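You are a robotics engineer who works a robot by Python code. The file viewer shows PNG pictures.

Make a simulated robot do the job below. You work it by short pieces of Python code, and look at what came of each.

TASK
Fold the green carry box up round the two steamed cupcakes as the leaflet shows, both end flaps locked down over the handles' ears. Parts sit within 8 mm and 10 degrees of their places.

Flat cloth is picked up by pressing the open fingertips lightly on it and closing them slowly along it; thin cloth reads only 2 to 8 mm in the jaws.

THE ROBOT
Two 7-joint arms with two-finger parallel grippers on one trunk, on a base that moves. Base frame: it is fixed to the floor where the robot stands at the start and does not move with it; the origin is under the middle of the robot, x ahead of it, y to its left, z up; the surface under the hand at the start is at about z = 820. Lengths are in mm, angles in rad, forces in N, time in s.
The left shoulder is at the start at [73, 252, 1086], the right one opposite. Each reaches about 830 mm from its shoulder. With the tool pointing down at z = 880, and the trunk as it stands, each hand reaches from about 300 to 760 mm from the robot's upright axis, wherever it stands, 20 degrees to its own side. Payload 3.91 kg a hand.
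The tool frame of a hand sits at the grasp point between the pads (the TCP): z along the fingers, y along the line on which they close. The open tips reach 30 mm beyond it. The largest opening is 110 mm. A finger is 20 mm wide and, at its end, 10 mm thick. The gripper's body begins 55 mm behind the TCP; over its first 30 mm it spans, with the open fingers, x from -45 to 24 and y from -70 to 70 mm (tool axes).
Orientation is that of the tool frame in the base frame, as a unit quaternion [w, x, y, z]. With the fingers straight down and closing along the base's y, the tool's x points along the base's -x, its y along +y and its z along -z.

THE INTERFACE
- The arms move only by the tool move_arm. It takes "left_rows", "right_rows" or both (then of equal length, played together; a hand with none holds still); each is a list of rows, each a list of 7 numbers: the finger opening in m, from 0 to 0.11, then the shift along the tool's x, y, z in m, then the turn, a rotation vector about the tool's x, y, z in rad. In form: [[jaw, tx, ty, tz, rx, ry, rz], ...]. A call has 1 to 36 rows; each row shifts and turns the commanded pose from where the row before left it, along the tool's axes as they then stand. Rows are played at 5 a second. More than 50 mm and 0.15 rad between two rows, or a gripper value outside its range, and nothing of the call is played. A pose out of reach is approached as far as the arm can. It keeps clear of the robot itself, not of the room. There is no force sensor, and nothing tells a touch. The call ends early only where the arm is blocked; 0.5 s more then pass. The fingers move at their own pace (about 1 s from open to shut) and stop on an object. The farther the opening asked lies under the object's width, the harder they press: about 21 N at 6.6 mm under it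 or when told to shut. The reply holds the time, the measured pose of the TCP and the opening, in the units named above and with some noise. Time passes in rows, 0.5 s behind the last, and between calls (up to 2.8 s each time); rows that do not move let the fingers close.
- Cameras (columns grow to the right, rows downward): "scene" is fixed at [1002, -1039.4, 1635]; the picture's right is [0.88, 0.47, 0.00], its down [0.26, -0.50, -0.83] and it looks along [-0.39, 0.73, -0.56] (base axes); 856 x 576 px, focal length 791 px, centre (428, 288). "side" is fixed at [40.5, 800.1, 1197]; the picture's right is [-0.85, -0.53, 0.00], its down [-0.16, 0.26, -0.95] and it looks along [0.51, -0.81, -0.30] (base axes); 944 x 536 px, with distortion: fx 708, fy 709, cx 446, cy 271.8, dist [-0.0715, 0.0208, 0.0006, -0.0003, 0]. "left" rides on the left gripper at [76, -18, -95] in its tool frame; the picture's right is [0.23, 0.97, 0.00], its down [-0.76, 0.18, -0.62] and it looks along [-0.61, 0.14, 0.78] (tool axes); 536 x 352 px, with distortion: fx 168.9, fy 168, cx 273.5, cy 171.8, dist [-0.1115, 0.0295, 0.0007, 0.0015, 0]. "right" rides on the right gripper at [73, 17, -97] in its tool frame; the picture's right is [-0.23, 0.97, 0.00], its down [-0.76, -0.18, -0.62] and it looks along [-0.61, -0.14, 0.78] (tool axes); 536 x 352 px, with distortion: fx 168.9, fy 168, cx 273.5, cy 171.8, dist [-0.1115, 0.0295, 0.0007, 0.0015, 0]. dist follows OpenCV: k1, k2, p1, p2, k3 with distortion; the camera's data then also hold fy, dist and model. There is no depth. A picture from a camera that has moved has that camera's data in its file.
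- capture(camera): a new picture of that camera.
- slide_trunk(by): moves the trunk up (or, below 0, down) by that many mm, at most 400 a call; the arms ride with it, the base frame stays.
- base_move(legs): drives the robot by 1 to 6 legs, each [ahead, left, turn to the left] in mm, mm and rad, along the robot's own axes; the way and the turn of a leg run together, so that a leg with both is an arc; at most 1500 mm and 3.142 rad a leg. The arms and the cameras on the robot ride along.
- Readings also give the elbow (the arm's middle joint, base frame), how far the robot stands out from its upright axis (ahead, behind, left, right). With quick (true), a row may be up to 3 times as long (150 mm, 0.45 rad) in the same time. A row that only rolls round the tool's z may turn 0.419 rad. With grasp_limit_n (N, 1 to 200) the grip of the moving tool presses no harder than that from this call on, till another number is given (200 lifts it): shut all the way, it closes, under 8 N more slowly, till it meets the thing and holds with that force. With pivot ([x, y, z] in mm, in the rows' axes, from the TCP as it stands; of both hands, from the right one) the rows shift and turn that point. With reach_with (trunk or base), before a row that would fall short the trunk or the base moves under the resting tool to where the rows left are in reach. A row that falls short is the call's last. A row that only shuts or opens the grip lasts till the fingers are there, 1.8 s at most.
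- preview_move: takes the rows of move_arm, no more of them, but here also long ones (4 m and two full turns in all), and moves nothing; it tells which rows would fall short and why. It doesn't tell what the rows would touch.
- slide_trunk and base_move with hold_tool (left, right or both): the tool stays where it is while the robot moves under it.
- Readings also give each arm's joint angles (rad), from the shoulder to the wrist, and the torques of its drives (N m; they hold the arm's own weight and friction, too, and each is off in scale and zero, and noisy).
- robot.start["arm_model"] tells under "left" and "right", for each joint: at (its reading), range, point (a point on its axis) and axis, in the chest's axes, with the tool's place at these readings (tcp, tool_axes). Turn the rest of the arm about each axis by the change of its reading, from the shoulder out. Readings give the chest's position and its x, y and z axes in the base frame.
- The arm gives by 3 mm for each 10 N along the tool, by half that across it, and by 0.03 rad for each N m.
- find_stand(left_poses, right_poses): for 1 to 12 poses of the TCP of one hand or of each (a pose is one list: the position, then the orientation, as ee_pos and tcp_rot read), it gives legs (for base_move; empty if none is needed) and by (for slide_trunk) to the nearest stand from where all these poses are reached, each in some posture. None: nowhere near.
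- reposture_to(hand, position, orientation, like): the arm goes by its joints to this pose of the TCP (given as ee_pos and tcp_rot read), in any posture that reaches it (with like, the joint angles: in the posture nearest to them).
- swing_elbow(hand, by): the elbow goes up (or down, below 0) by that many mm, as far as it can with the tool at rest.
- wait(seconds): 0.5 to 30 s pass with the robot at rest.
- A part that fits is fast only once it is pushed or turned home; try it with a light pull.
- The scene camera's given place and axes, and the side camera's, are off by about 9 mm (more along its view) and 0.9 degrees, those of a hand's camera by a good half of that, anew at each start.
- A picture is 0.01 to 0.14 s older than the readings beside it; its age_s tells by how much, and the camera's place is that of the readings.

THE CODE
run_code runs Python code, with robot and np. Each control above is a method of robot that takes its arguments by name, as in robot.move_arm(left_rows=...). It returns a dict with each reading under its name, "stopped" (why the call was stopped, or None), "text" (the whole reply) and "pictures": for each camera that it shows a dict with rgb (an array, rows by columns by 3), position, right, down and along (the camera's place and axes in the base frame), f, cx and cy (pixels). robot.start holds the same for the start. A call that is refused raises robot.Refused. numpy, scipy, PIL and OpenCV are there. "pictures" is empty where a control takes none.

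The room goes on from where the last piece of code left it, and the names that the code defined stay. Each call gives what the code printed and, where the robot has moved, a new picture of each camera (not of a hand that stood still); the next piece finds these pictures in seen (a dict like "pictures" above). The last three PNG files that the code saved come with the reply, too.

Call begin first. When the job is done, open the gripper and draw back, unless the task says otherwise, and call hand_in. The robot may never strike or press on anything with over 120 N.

Request:
begin()

```text
The code runs in /workdir/runs/start0.
t: 0.0
left_ee_pos: [479.8, 291.2, 1065.9]
left_tcp_rot: [-0.001, 0.002, 1.0, 0.0]
left_opening: 110.1
left_joint angles: [-0.138, 2.306, 0.888, 1.812, 2.121, -1.499, 0.752]
left_joint torques: [14.49, 5.57, 6.99, -3.14, -0.17, 0.0, -0.05]
left_elbow: [238.3, 481.9, 1262.8]
right_ee_pos: [415.8, -117.2, 1113.8]
right_tcp_rot: [0.0, 0.001, 1.0, 0.0]
right_opening: 110.3
right_joint angles: [2.391, 0.527, -1.223, 1.874, -1.164, 1.946, -1.669]
right_joint torques: [16.84, 0.04, 6.57, -1.65, -0.05, 0.09, -0.04]
right_elbow: [358.2, -393.1, 1180.9]
trunk travel left (down, up): [-350.0, 164.0]
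robot x, y, heading: [1.9, -0.0, -0.005]
stands out: [532.0, 306.0, 564.0, 465.0]
chest position: [57.2, 0.9, 1095.9]
chest axes: [[0.8595, 0.0, -0.5112], [0.0, 1.0, 0.0], [0.5112, 0.0, 0.8595]]
at 0 s; pictures: scene, right, left, side
```

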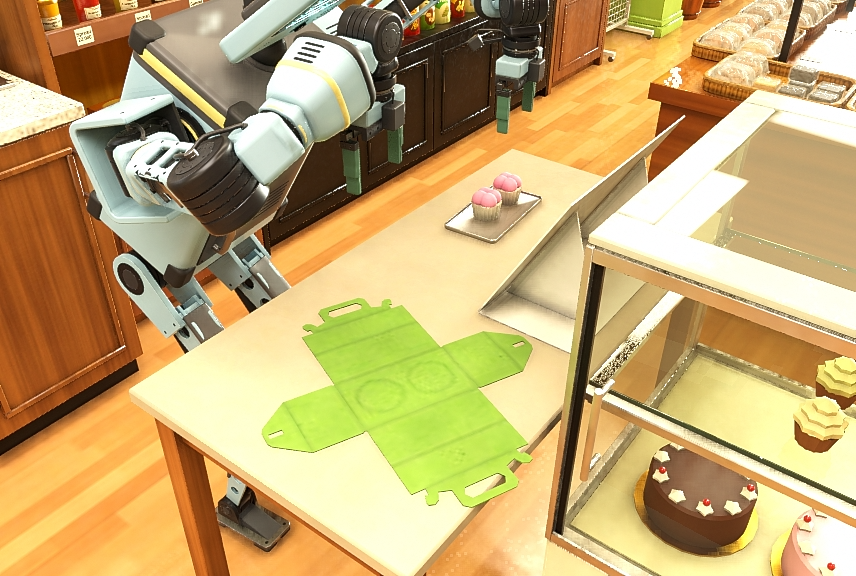

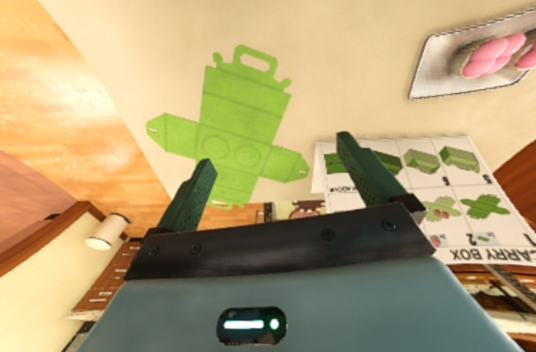

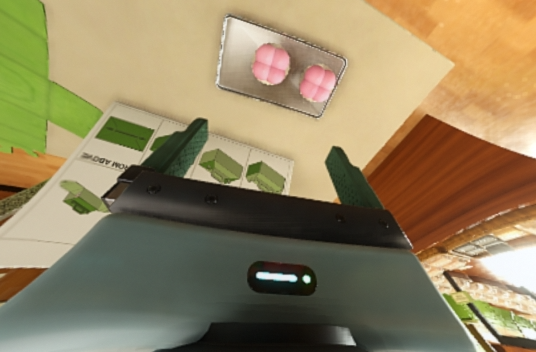

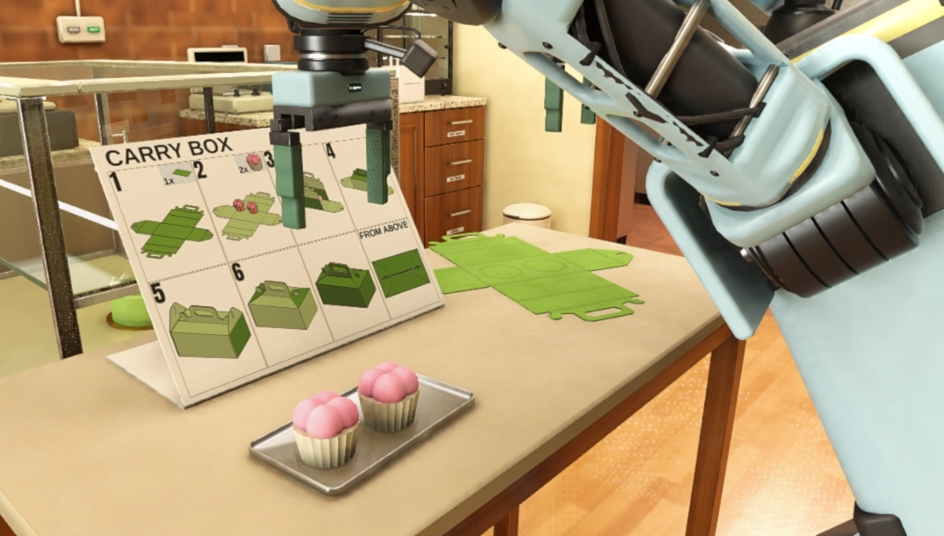

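```python
import numpy as np, cv2
from PIL import Image
S=robot.start
print(S.keys())
for k,v in S['pictures'].items():
    print(k,{a:(b if a!='rgb' else b.shape) for a,b in v.items()})
print(S['arm_model'])
def crop(p,box,s,name):
    im=Image.fromarray(p['rgb'] if isinstance(p,dict) else p).crop(box)
    im=im.resize((int(im.width*s),int(im.height*s)),Image.LANCZOS); im.save(name)
crop(S['pictures']['side'],(80,110,460,420),3.5,'a.png')
crop(S['pictures']['scene'],(240,280,560,530),4,'b.png')
```

```text
dict_keys(['stopped', 'text', 't', 'left_ee_pos', 'left_tcp_rot', 'left_opening', 'left_joint angles', 'left_joint torques', 'left_elbow', 'right_ee_pos', 'right_tcp_rot', 'right_opening', 'right_joint angles', 'right_joint torques', 'right_elbow', 'trunk travel left (down, up)', 'robot x, y, heading', 'stands out', 'chest position', 'chest axes', 'pictures', 'arm_model'])
scene {'position': array([ 1002. , -1039.4,  1635. ]), 'right': array([0.8841, 0.4673, 0.    ]), 'down': array([ 0.2638, -0.4991, -0.8254]), 'along': array([-0.3857,  0.7298, -0.5645]), 'f': 791.3, 'cx': 428.0, 'cy': 288.0, 'age_s': 0.047, 'rgb': (576, 856, 3)}
right {'position': array([ 342.9, -100.9, 1210.5]), 'right': array([2.299e-01, 9.732e-01, 1.000e-04]), 'down': array([ 0.7613, -0.1799,  0.623 ]), 'along': array([ 0.6063, -0.1431, -0.7822]), 'f': 168.9, 'cx': 273.5, 'cy': 171.8, 'fy': 168.0, 'dist': array([-0.1115,  0.0295,  0.0007,  0.0015,  0.    ]), 'model': 'radial', 'age_s': 0.037, 'rgb': (352, 536, 3)}
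left {'position': array([ 403.5,  273.8, 1160.2]), 'right': array([-0.2256,  0.9742,  0.0016]), 'down': array([0.7616, 0.1754, 0.6237]), 'along': array([ 0.6074,  0.142 , -0.7816]), 'f': 168.9, 'cx': 273.5, 'cy': 171.8, 'fy': 168.0, 'dist': array([-0.1115,  0.0295,  0.0007,  0.0015,  0.    ]), 'model': 'radial', 'age_s': 0.026, 'rgb': (352, 536, 3)}
side {'position': array([  40.5,  800.1, 1197. ]), 'right': array([-0.8454, -0.5342,  0.    ]), 'down': array([-0.1615,  0.2555, -0.9532]), 'along': array([ 0.5092, -0.8058, -0.3023]), 'f': 708.0, 'cx': 446.0, 'cy': 271.8, 'fy': 709.0, 'dist': array([-0.0715,  0.0208,  0.0006, -0.0003,  0.    ]), 'model': 'radial', 'age_s': 0.037, 'rgb': (536, 944, 3)}
{'left': {'at': [-0.13718, 2.30645, 0.88837, 1.81235, 2.1211, -1.49994, 0.75259], 'range': [[-1.15192, 2.96706], [-0.40143, 2.56563], [-2.56563, 2.56563], [0.03491, 2.51327], [-2.86234, 2.86234], [-2.00713, 2.00713], [-3.00197, 3.00197]], 'point': [[20.0, 182.0, 0.0], [20.0, 252.0, 0.0], [29.2, 326.0, 66.4], [71.6, 483.1, 235.7], [144.3, 433.9, 289.1], [282.4, 291.2, 354.0], [310.6, 291.2, 306.8]], 'axis': [[0.0, -1.0, 0.0], [0.9906, 0.0, -0.1367], [-0.0917, -0.7414, -0.6647], [0.7048, 0.4232, -0.5693], [-0.6611, 0.683, -0.3107], [-0.588, -0.7288, -0.351], [-0.5118, -0.0008, 0.8591]], 'slides': [False, False, False, False, False, False, False], 'tcp': [379.7, 291.3, 190.8], 'tool_axes': [[-0.8591, 0.0017, -0.5118], [0.0011, 1.0, 0.0016], [0.5118, 0.0008, -0.8591]]}, 'right': {'at': [2.3911, 0.52639, -1.22313, 1.87448, -1.16413, 1.94534, -1.66906], 'range': [[-1.15192, 2.96706], [-0.40143, 2.56563], [-2.56563, 2.56563], [0.03491, 2.51327], [-2.86234, 2.86234], [-2.00713, 2.00713], [-3.00197, 3.00197]], 'point': [[20.0, -182.0, 0.0], [20.0, -252.0, 0.0], [78.9, -302.2, 63.1], [218.4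, -394.8, 227.8], [225.5, -310.9, 286.7], [203.2, -117.5, 362.3], [231.3, -117.5, 315.1]], 'axis': [[0.0, -1.0, 0.0], [0.7313, 0.0, -0.682], [0.5897, -0.5025, 0.6323], [-0.8043, -0.2945, 0.516], [-0.1066, 0.9259, 0.3623], [-0.855, 0.1006, -0.5088], [0.5114, 0.0001, -0.8593]], 'slides': [False, False, False, False, False, False, False], 'tcp': [300.4, -117.5, 199.1], 'tool_axes': [[-0.8593, 0.0024, -0.5114], [0.0021, 1.0, 0.0013], [0.5114, 0.0001, -0.8593]]}}
at 0 s; pictures: a.png, b.png
```

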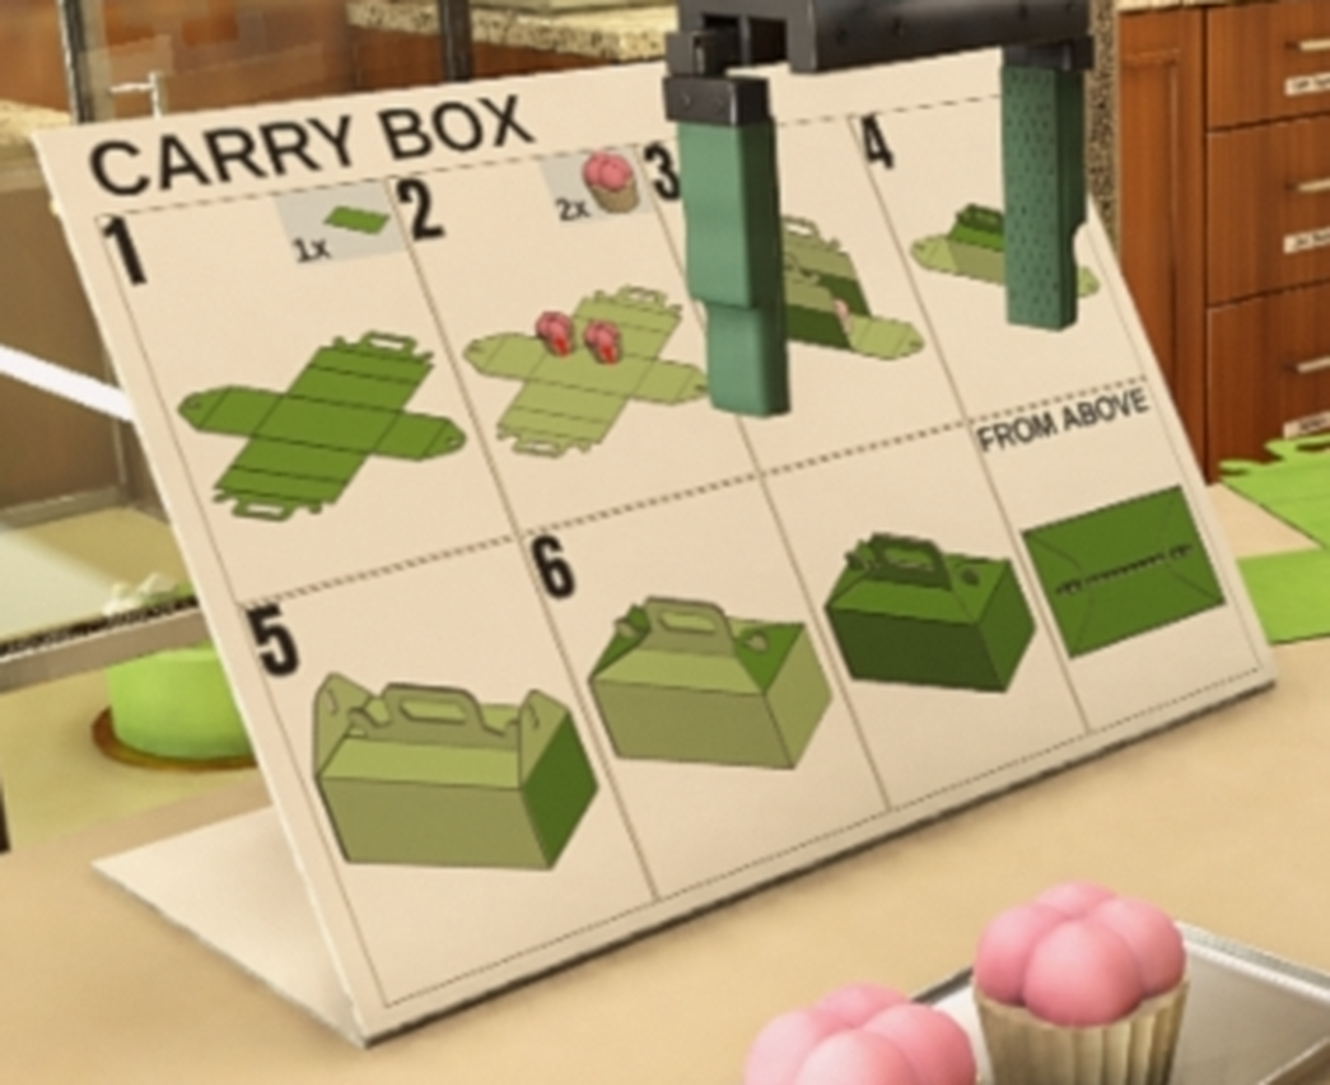

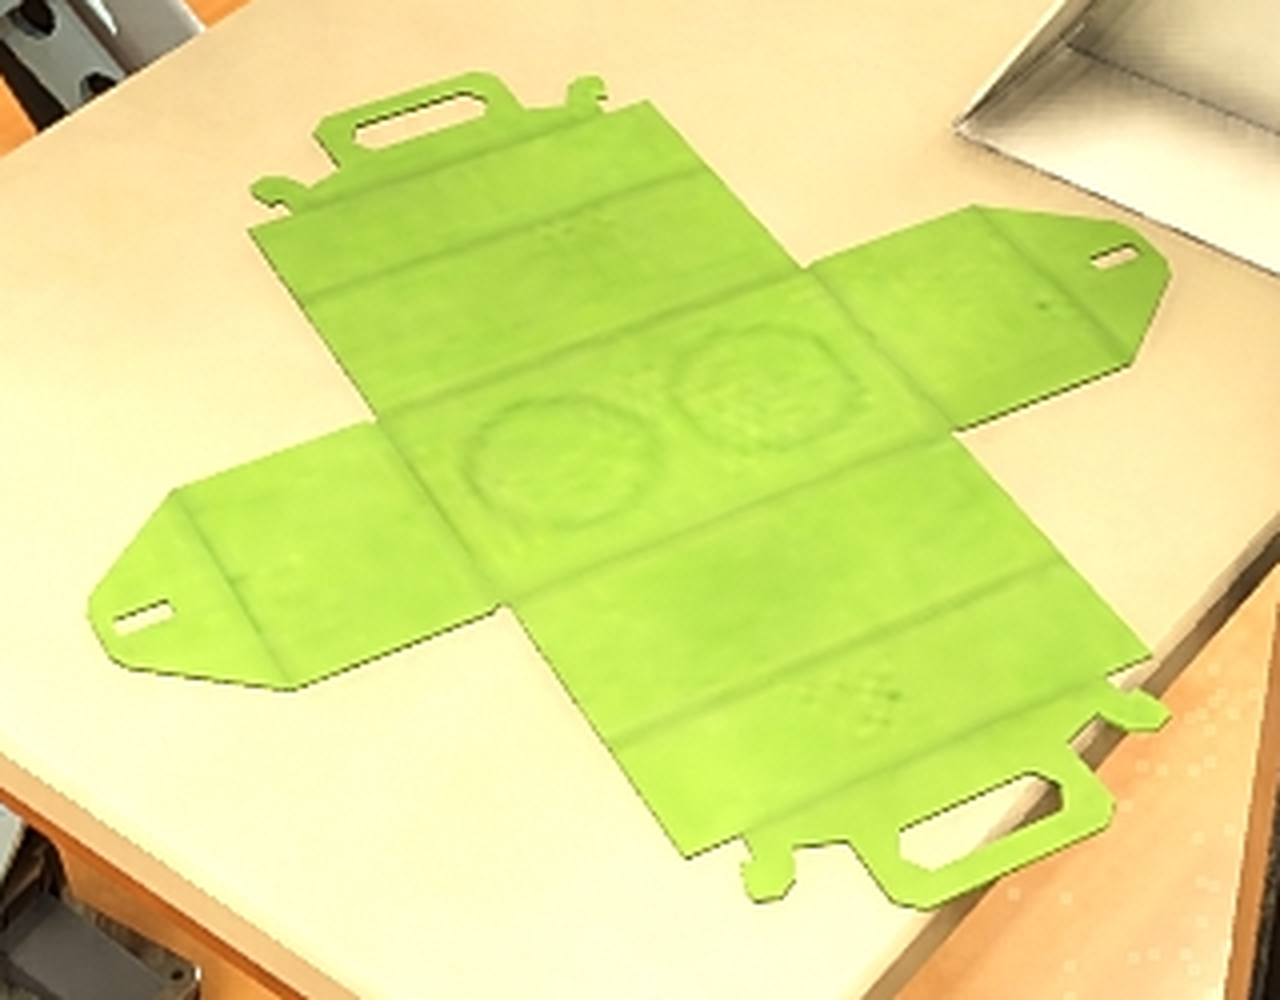

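```python
from scipy.spatial.transform import Rotation as Rot
np.set_printoptions(precision=1,suppress=True,linewidth=160)
def KD(p):
    K=np.array([[p['f'],0,p['cx']],[0,p.get('fy',p['f']),p['cy']],[0,0,1.]]); return K,np.array(p.get('dist',np.zeros(5)),float)
def CR(p): return np.array([p['right'],p['down'],p['along']],float)
def proj(p,P):
    P=np.atleast_2d(np.array(P,float)); K,D=KD(p)
    c=(P-np.array(p['position']))@CR(p).T
    uv,_=cv2.projectPoints(c,np.zeros(3),np.zeros(3),K,D); return uv[:,0]
def ray(p,uv):
    uv=np.atleast_2d(np.array(uv,float)); K,D=KD(p)
    n=cv2.undistortPointsIter(uv[:,None,:],K,D,None,None,(3,100,1e-9))[:,0]
    d=np.c_[n,np.ones(len(n))]@CR(p); return d/np.linalg.norm(d,axis=1)[:,None]
def onz(p,uv,z=820):
    d=ray(p,uv); o=np.array(p['position']); return o+d*((z-o[2])/d[:,2])[:,None]
def tri(obs):
    A=np.zeros((3,3));b=np.zeros(3)
    for p,uv in obs:
        d=ray(p,uv)[0];M=np.eye(3)-np.outer(d,d);A+=M;b+=M@np.array(p['position'])
    X=np.linalg.solve(A,b)
    return X,[float(np.linalg.norm(np.cross(X-np.array(p['position']),ray(p,uv)[0]))) for p,uv in obs]
def ortho(p,x0,x1,y0,y1,z=820,s=2):
    # picture: up=+x, left=+y
    xs=np.arange(x1,x0,-1/s); ys=np.arange(y1,y0,-1/s)
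    X,Y=np.meshgrid(xs,ys,indexing='ij'); P=np.c_[X.ravel(),Y.ravel(),np.full(X.size,z)]
    K,D=KD(p); c=(P-np.array(p['position']))@CR(p).T
    n=c[:,:2]/c[:,2:]; r2=(n**2).sum(1)
    f=1+D[0]*r2+D[1]*r2**2
    u=n[:,0]*f+2*D[2]*n[:,0]*n[:,1]+D[3]*(r2+2*n[:,0]**2); v=n[:,1]*f+D[2]*(r2+2*n[:,1]**2)+2*D[3]*n[:,0]*n[:,1]
    u=u*K[0,0]+K[0,2]; v=v*K[1,1]+K[1,2]; u[c[:,2]<1]=-100
    im=cv2.remap(p['rgb'],u.reshape(X.shape).astype('f4'),v.reshape(X.shape).astype('f4'),cv2.INTER_CUBIC)
    im=np.ascontiguousarray(im)
    for x in range(int(np.ceil(x0/50)*50),int(x1)+1,50):
        r=int((x1-x)*s); cv2.line(im,(0,r),(12,r),(0,0,255),1); cv2.putText(im,str(x),(14,r+4),0,0.4,(0,0,255),1)
    for y in range(int(np.ceil(y0/50)*50),int(y1)+1,50):
        r=int((y1-y)*s); cv2.line(im,(r,0),(r,12),(0,0,255),1); cv2.putText(im,str(y),(r-14,24),0,0.4,(0,0,255),1)
    for x in range(int(np.ceil(x0/50)*50),int(x1)+1,50):
      for y in range(int(np.ceil(y0/50)*50),int(y1)+1,50):
        cv2.circle(im,(int((y1-y)*s),int((x1-x)*s)),1,(0,0,255),-1)
    return im
def save(im,n): Image.fromarray(im).save(n)
P0=S['pictures']
save(ortho(P0['scene'],200,900,-550,550,s=1.3),'a.png')
save(ortho(P0['side'],200,900,-550,550,s=1.3),'b.png')
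save(ortho(P0['right'],200,900,-550,550,s=1.3),'c.png')
```

```text
at 0 s; pictures: a.png, b.png, c.png
```

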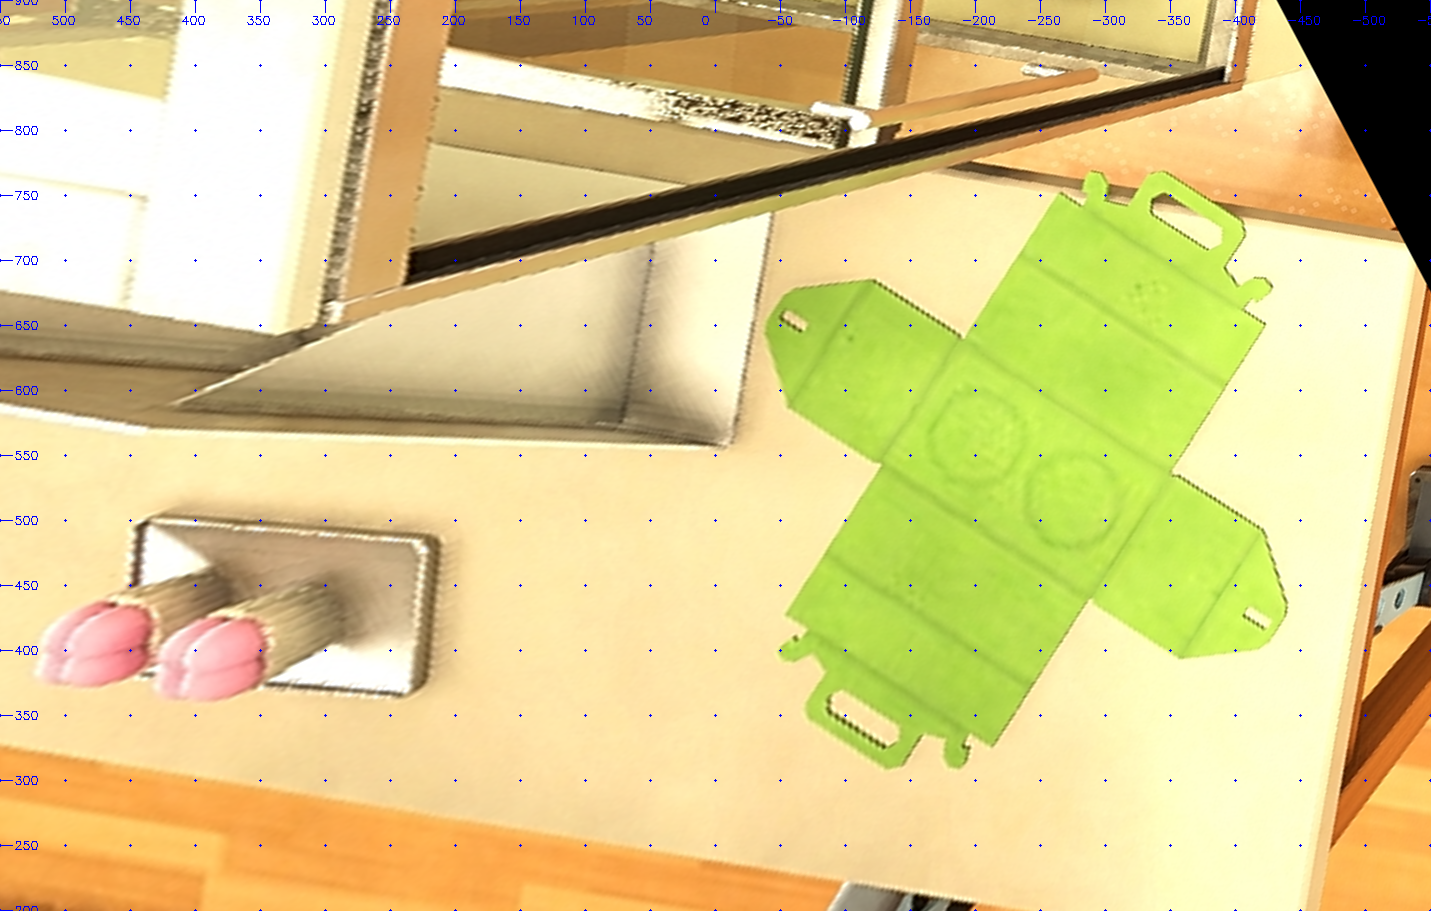

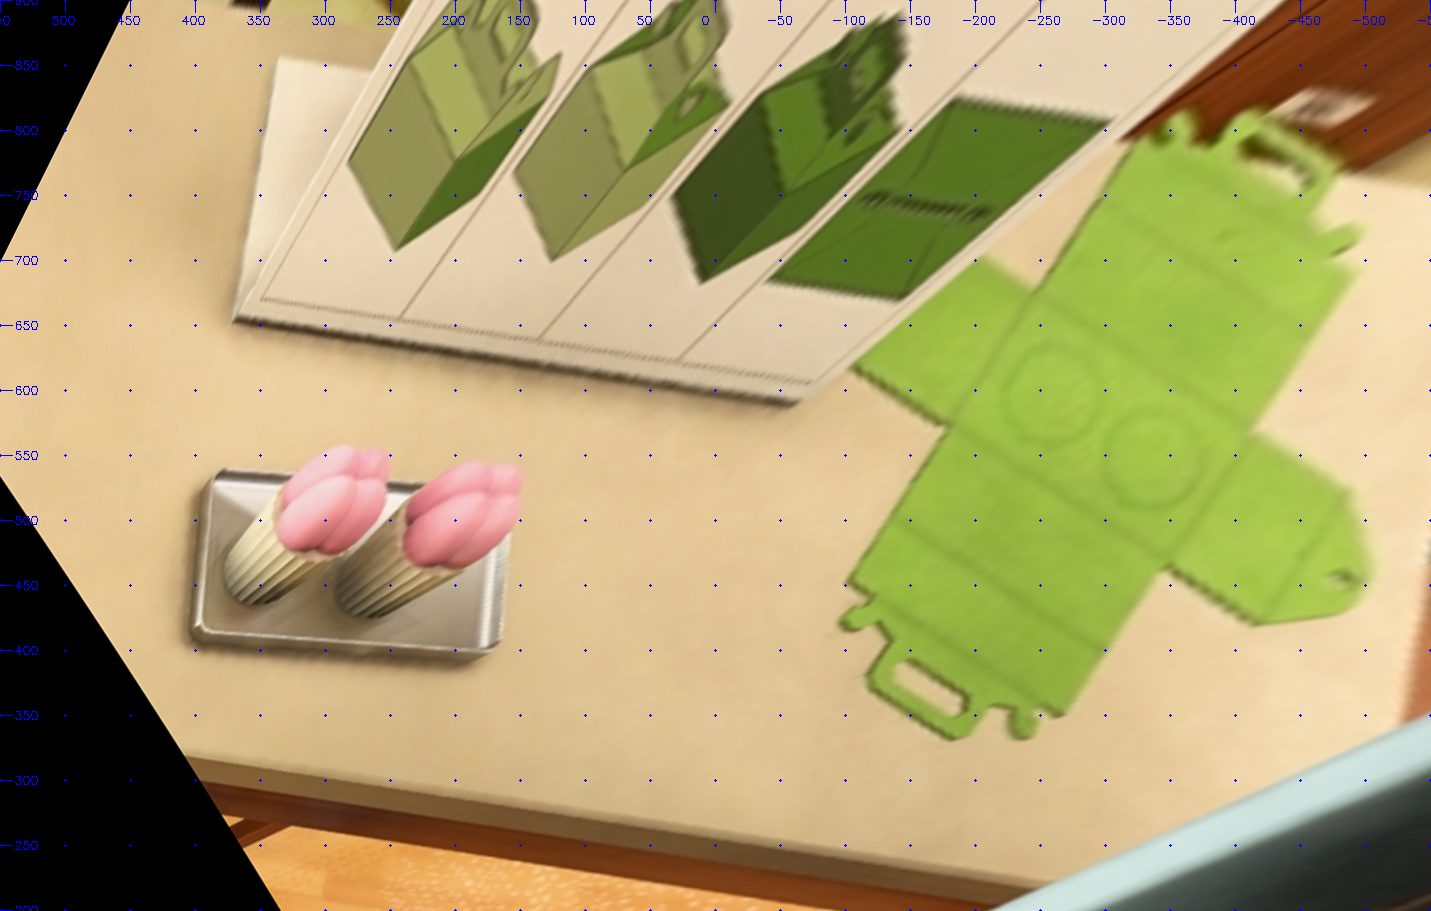

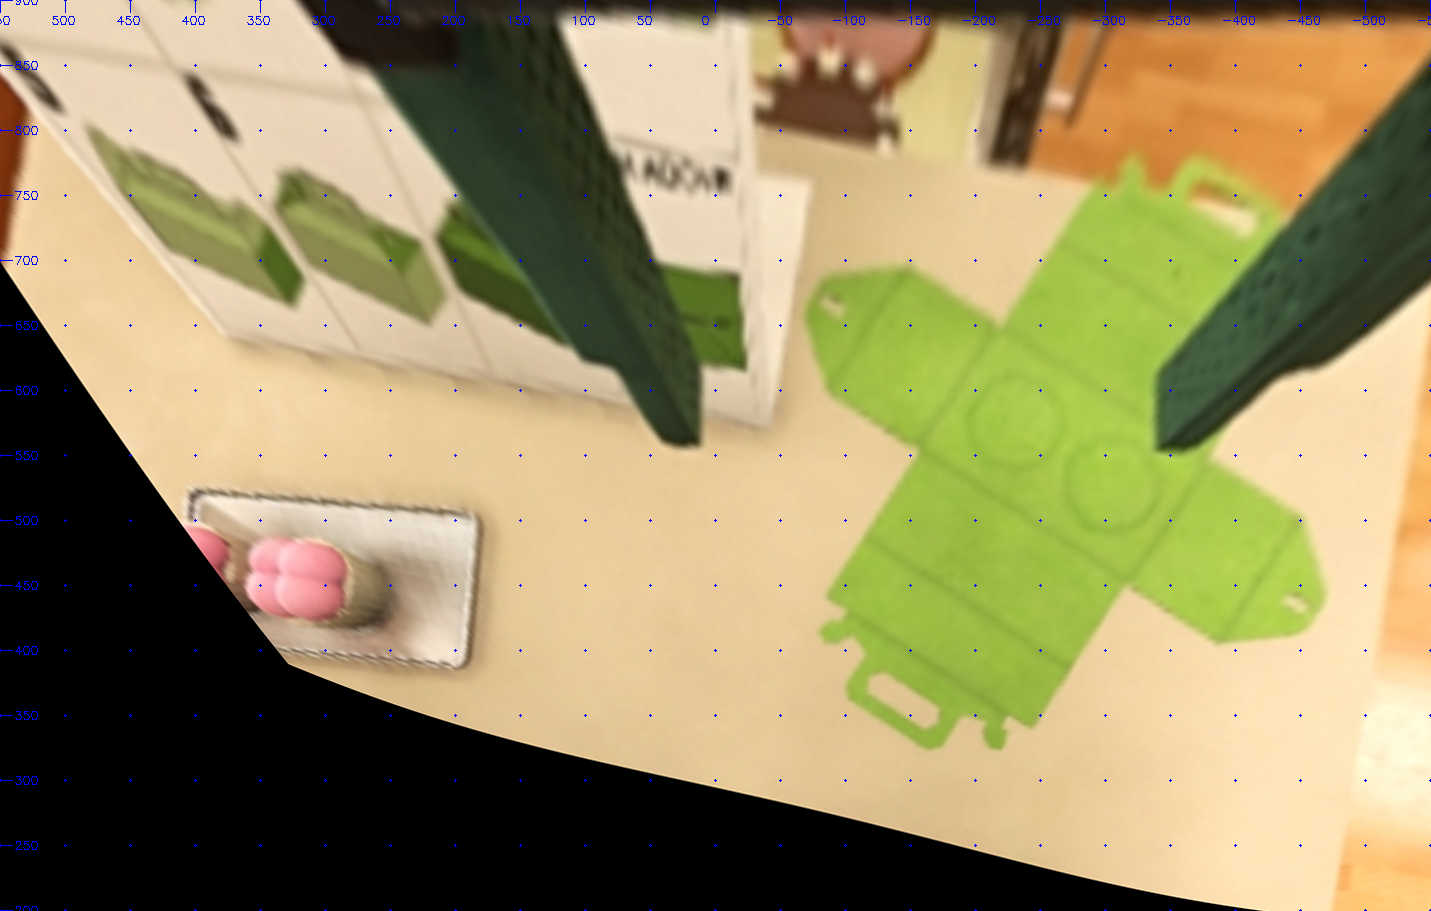

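```python
import time
def q2R(q): return Rot.from_quat([q[1],q[2],q[3],q[0]]).as_matrix()
def R2q(R):
    q=Rot.from_matrix(R).as_quat(); return [float(q[3]),float(q[0]),float(q[1]),float(q[2])]
def Rv(ax,deg): 
    ax=np.array(ax,float); return Rot.from_rotvec(ax/np.linalg.norm(ax)*np.radians(deg)).as_matrix()
RD=np.diag([-1.,1,-1])
def Rdown(yaw): return Rv([0,0,1],yaw)@RD
last=S
cmd={h:[np.array(S[h+'_ee_pos'],float),q2R(S[h+'_tcp_rot']),110.] for h in('left','right')}
def meas(h,r=None):
    r=r or last; return np.array(r[h+'_ee_pos'],float),q2R(r[h+'_tcp_rot'])
def sync(h):
    p,R=meas(h); cmd[h][0]=p; cmd[h][1]=R
def interp(a,b,n):
    rv=Rot.from_matrix(a[1].T@b[1]).as_rotvec()
    return [[a[0]+(b[0]-a[0])*k/n, a[1]@Rot.from_rotvec(rv*k/n).as_matrix(), b[2]] for k in range(1,n+1)]
def nsteps(a,b,v,w):
    return max(1,int(np.ceil(max(np.linalg.norm(b[0]-a[0])/v,np.linalg.norm(Rot.from_matrix(a[1].T@b[1]).as_rotvec())/w))))
def torows(a,poses):
    rows=[]
    for b in poses:
        rows.append([float(b[2])/1000]+[float(x) for x in a[1].T@(b[0]-a[0])/1000]+[float(x) for x in Rot.from_matrix(a[1].T@b[1]).as_rotvec()]); a=b
    return rows
def status():
    for h in('left','right'):
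        p,R=meas(h)
        print(h,'pos',p,'err',p-cmd[h][0],'rot err',np.degrees(Rot.from_matrix(R@cmd[h][1].T).as_rotvec()),'jaw',last[h+'_opening'],'q',np.round(last[h+'_joint angles'],2).tolist(),'elbow',last[h+'_elbow'])
    print('t',last['t'],'trunk',last['trunk travel left (down, up)'],'base',last['robot x, y, heading'])
def play(left=None,right=None,**kw):
    global last
    P={h:v for h,v in(('left',left),('right',right)) if v}
    n=max(len(v) for v in P.values())
    for h in P: P[h]=list(P[h])+[P[h][-1]]*(n-len(P[h]))
    for i in range(0,n,36):
        args={h+'_rows':torows(cmd[h],P[h][i:i+36]) for h in P}
        last=robot.move_arm(**args,**kw)
        for h in P: b=P[h][i:i+36][-1]; cmd[h]=[b[0].copy(),b[1].copy(),b[2]]
        if last['stopped']:
            print('STOPPED',last['stopped']); print(last['text'])
            for h in P: sync(h)
            return False
    return True
def pose(h,p=None,R=None,jaw=None,base=None):
    c=base or cmd[h]
    return [c[0].copy() if p is None else np.array(p,float),c[1].copy() if R is None else R,c[2] if jaw is None else jaw]
def seq(h,wps,v=30,w=0.12):
    a=cmd[h];out=[]
    for wp in wps:
        b=pose(h,*wp,base=a); out+=interp(a,b,nsteps(a,b,v,w)); a=b
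    return out
def go(h,p=None,R=None,jaw=None,v=30,w=0.12,**kw):
    return play(**{h:seq(h,[(p,R,jaw)],v,w)},**kw)
def go2(L,Rr,v=30,w=0.12,**kw):
    a=pose('left',*L);b=pose('right',*Rr)
    n=max(nsteps(cmd['left'],a,v,w),nsteps(cmd['right'],b,v,w))
    return play(interp(cmd['left'],a,n),interp(cmd['right'],b,n),**kw)
def cap(c):
    global last
    r=robot.capture(camera=c)
    if 'left_ee_pos' in r: last=r
    p=dict(r['pictures'][c]); p['cam']=c
    p['hands']={h:meas(h) for h in('left','right')}; p['jaws']={h:last[h+'_opening'] for h in('left','right')}
    return p
def prev(h,wps,v=45,w=0.14):
    a=cmd[h];ps=[]
    for wp in wps: a=pose(h,*wp,base=a); ps.append(a)
    r=robot.preview_move(**{h+'_rows':torows(cmd[h],ps)}); return r['text']
shots=[]
for c in('left','right','scene','side'): shots.append(cap(c))
print(last['text'])
go2(([400,330,1150],None),([480,-250,1080],None))
status()
for c in('left','right','scene','side'): shots.append(cap(c))
crop(shots[-1],(80,110,460,420),3.5,'a.png')
crop(shots[-3],(0,0,536,352),2.5,'b.png')
```

```text
t: 0.0
left_ee_pos: [479.8, 291.2, 1065.9]
left_tcp_rot: [-0.001, 0.002, 1.0, 0.0]
left_opening: 110.1
left_joint angles: [-0.138, 2.306, 0.888, 1.812, 2.121, -1.499, 0.752]
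left_joint torques: [14.49, 5.57, 6.99, -3.14, -0.17, 0.0, -0.05]
left_elbow: [238.3, 481.9, 1262.8]
right_ee_pos: [415.8, -117.2, 1113.8]
right_tcp_rot: [0.0, 0.001, 1.0, 0.0]
right_opening: 110.3
right_joint angles: [2.391, 0.527, -1.223, 1.874, -1.164, 1.946, -1.669]
right_joint torques: [16.84, 0.04, 6.57, -1.65, -0.05, 0.09, -0.04]
right_elbow: [358.2, -393.1, 1180.9]
trunk travel left (down, up): [-350.0, 164.0]
robot x, y, heading: [1.9, -0.0, -0.005]
stands out: [532.0, 306.0, 564.0, 465.0]
chest position: [57.2, 0.9, 1095.9]
chest axes: [[0.8595, 0.0, -0.5112], [0.0, 1.0, 0.0], [0.5112, 0.0, 0.8595]]
left pos [ 400.6  330.  1149.9] err [ 0.6  0.  -0.1] rot err [-0.  -0.1 -0. ] jaw 110.1 q [0.14, 2.14, 0.91, 1.91, 2.22, -1.76, 0.76] elbow [166.8, 521.7, 1262.7]
right pos [ 478.1 -248.7 1082.6] err [-1.9  1.3  2.6] rot err [ 0.1  0.1 -0.1] jaw 110.3 q [2.48, 0.85, -1.5, 1.8, -1.24, 1.85, -2.13] elbow [298.3, -480.2, 1176.6]
t 1.7 trunk [-350.0, 164.0] base [1.9, -0.0, -0.005]
at 2 s; pictures: scene, right, left, side, a.png, b.png
```

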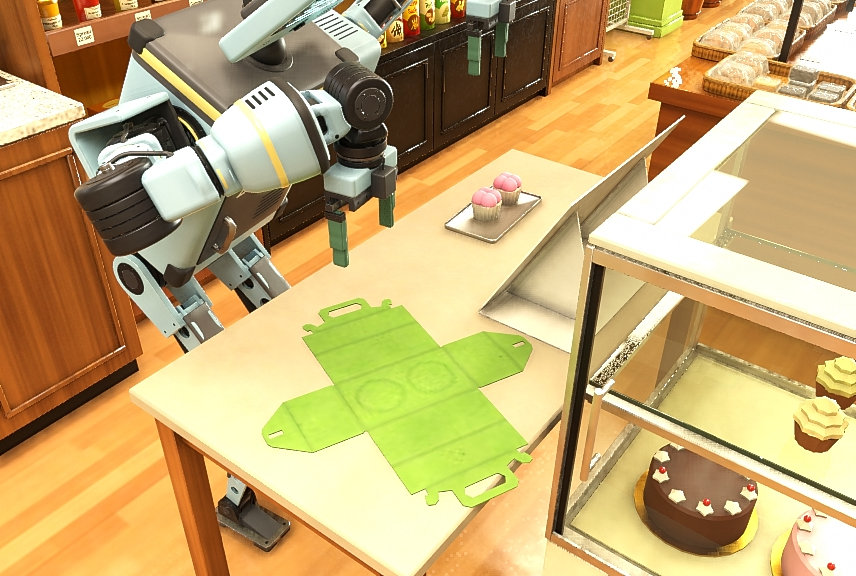

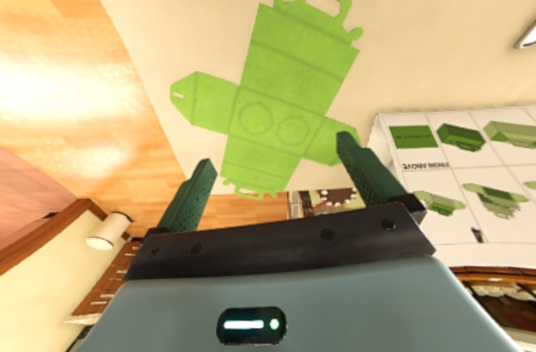

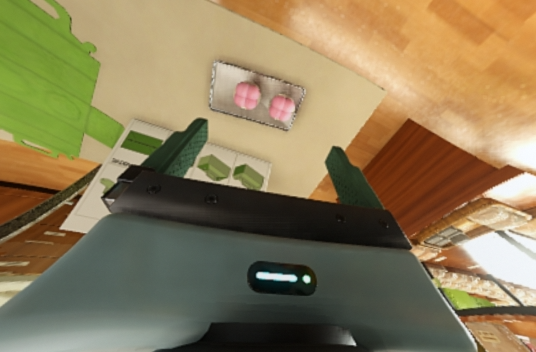

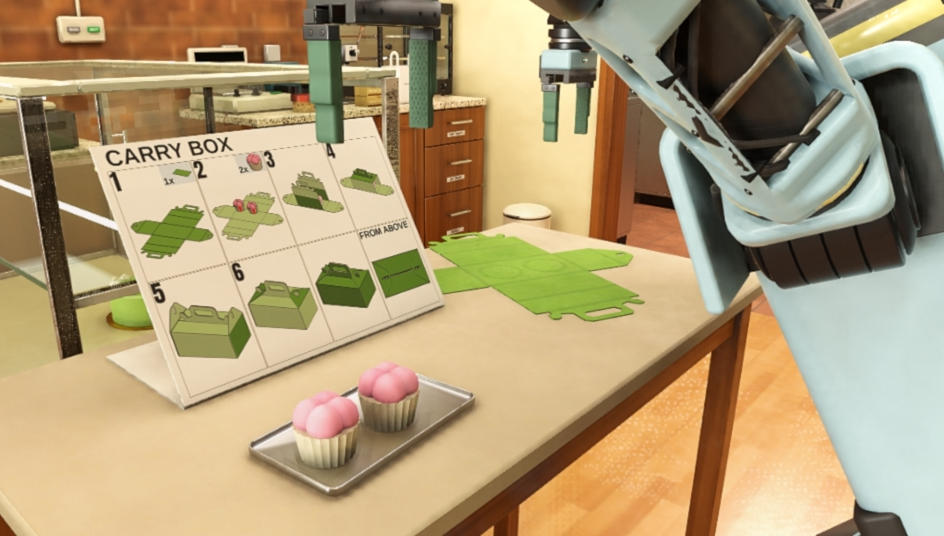

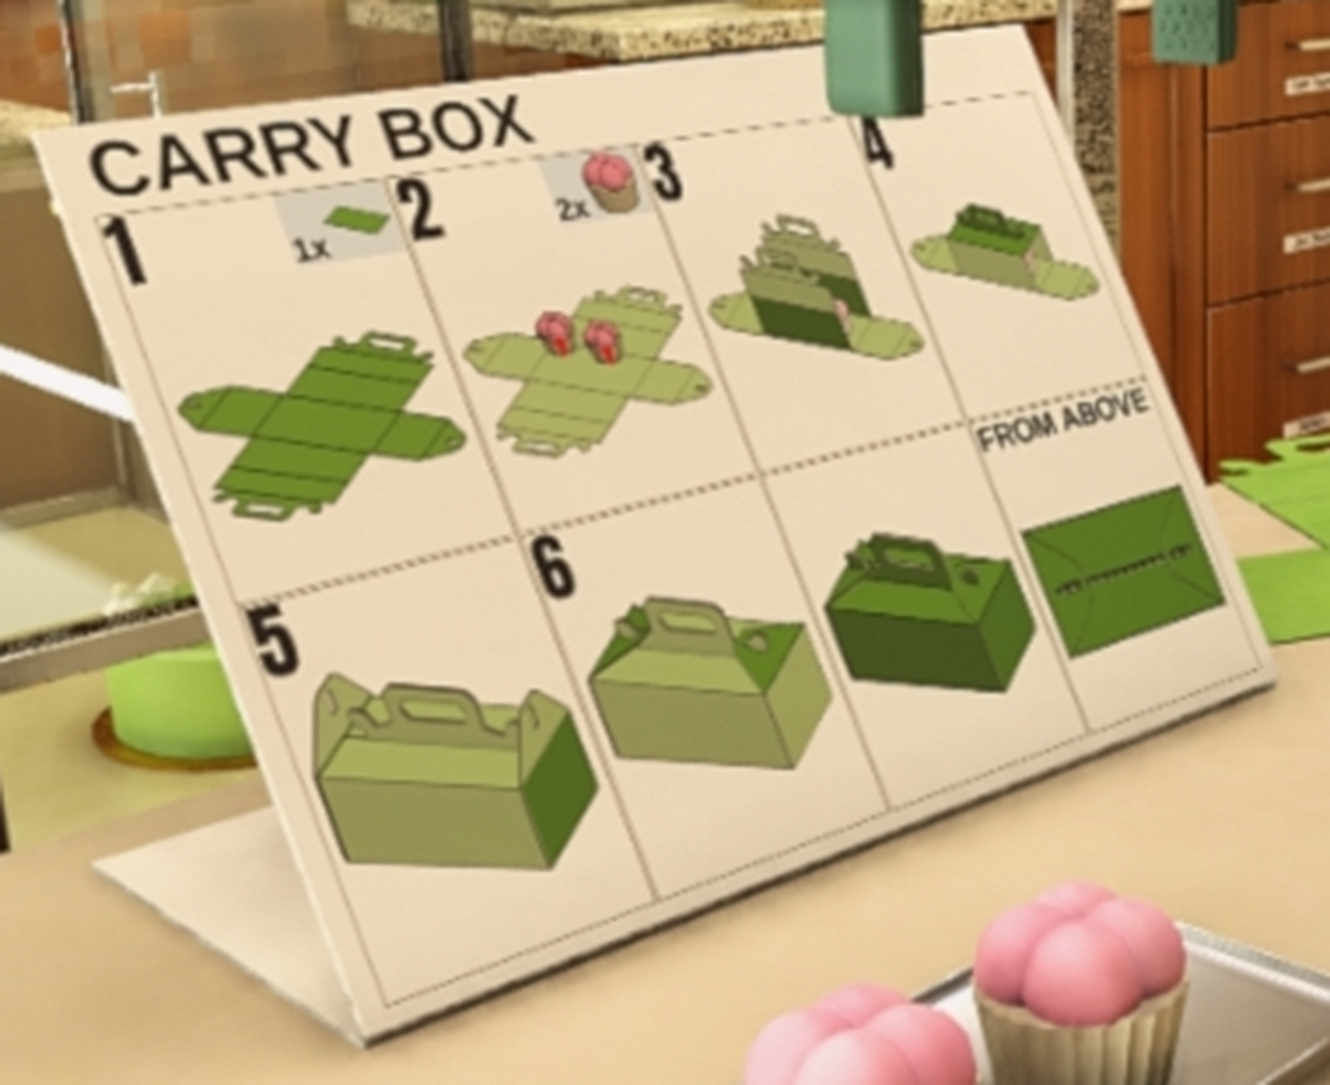

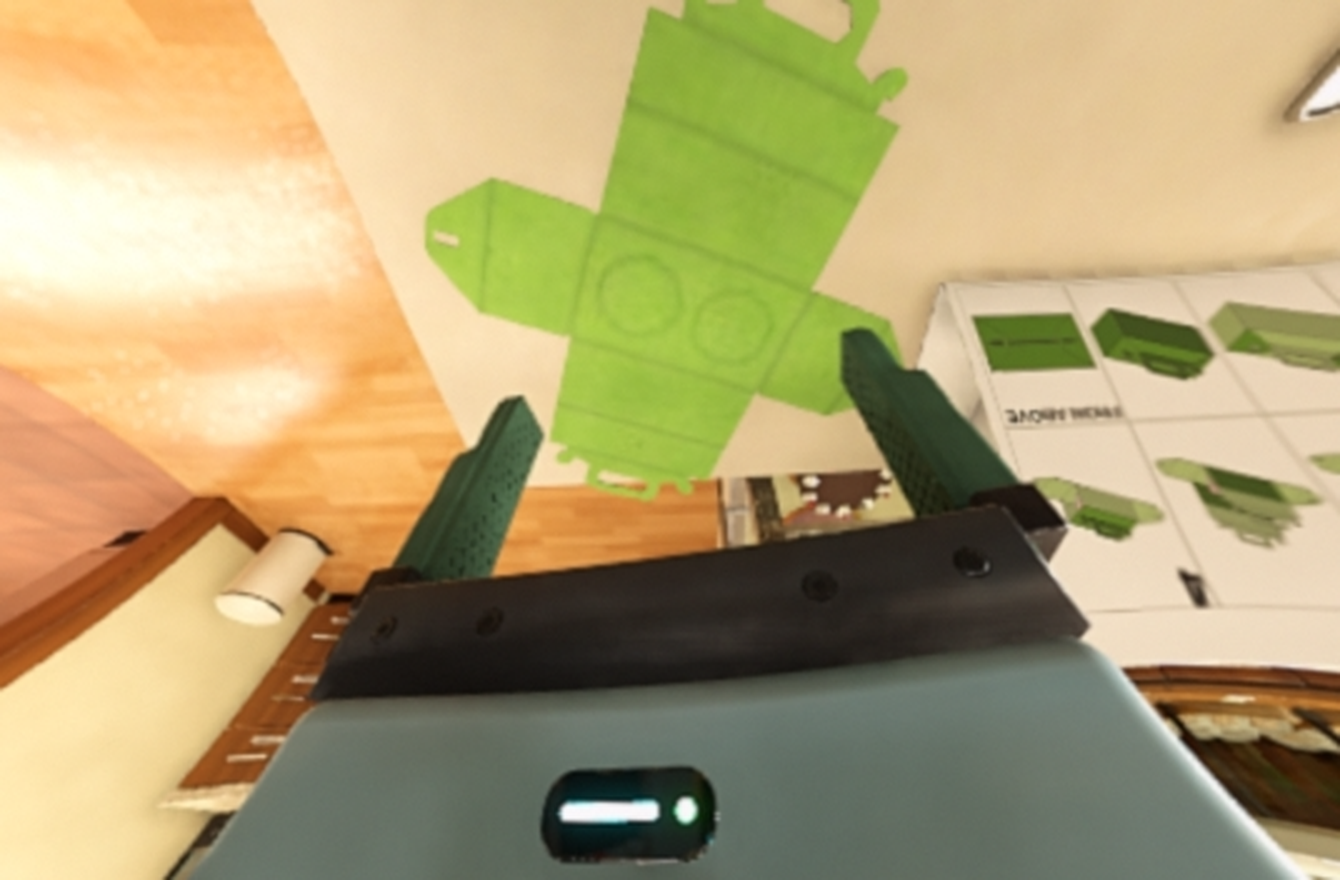

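```python
def wait(s):
    global last
    last=robot.wait(seconds=s)
def settle(h,it=1):
    wait(0.6)
def mosaic(ps,name,cols=2,s=1.5):
    ims=[cv2.resize(p['rgb'] if isinstance(p,dict) else p,None,fx=s,fy=s,interpolation=cv2.INTER_CUBIC) for p in ps]
    while len(ims)%cols: ims.append(np.zeros_like(ims[0]))
    save(np.vstack([np.hstack(ims[i:i+cols]) for i in range(0,len(ims),cols)]),name)
shots=shots[:4]
wait(0.6); shots.append(cap('right')); shots.append(cap('left'))
new=[]
for p,R in [([480,-250,980],Rdown(0)),([450,-220,960],Rdown(-32)),([560,-290,950],Rdown(-32)),([640,-330,930],Rdown(-32)),([500,-380,960],Rdown(25)),([470,-150,980],Rdown(-60))]:
    ok=go('right',p,R); wait(0.7); new.append(cap('right')); 
    print(meas('right')[0]-cmd['right'][0], np.round(last['right_joint angles'],2).tolist())
    if not ok: break
shots+=new
mosaic(new,'a.png')
status()
```

```text
[-1.6  0.3  1.5] [2.35, 0.91, -1.61, 1.93, -1.38, 1.66, -2.11]
[ 0.5 -0.6  1. ] [2.38, 0.88, -1.66, 2.05, -1.38, 1.6, -1.42]
[-0.9  1.3  1.4] [2.33, 0.83, -1.71, 1.59, -1.43, 1.59, -1.83]
[-1.8  0.9  1.7] [2.25, 0.68, -1.7, 1.14, -1.46, 1.57, -2.13]
[ 1.  -0.1  1.8] [2.31, 1.13, -1.63, 1.78, -1.47, 1.66, -2.93]
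[ 0.4  0.5 -0.5] [2.41, 0.66, -1.69, 1.92, -1.32, 1.56, -0.85]
left pos [ 399.7  330.6 1150.2] err [-0.3  0.6  0.2] rot err [0. 0. 0.] jaw 110.1 q [0.14, 2.14, 0.92, 1.9, 2.22, -1.77, 0.76] elbow [167.0, 519.3, 1260.3]
right pos [ 470.4 -149.5  979.5] err [ 0.4  0.5 -0.5] rot err [ 0.1  0.1 -0.1] jaw 110.3 q [2.41, 0.66, -1.69, 1.92, -1.32, 1.56, -0.85] elbow [343.9, -430.5, 1163.9]
t 17.2 trunk [-350.0, 164.0] base [1.9, -0.0, -0.005]
at 17 s; pictures: scene, right, side, a.png
```

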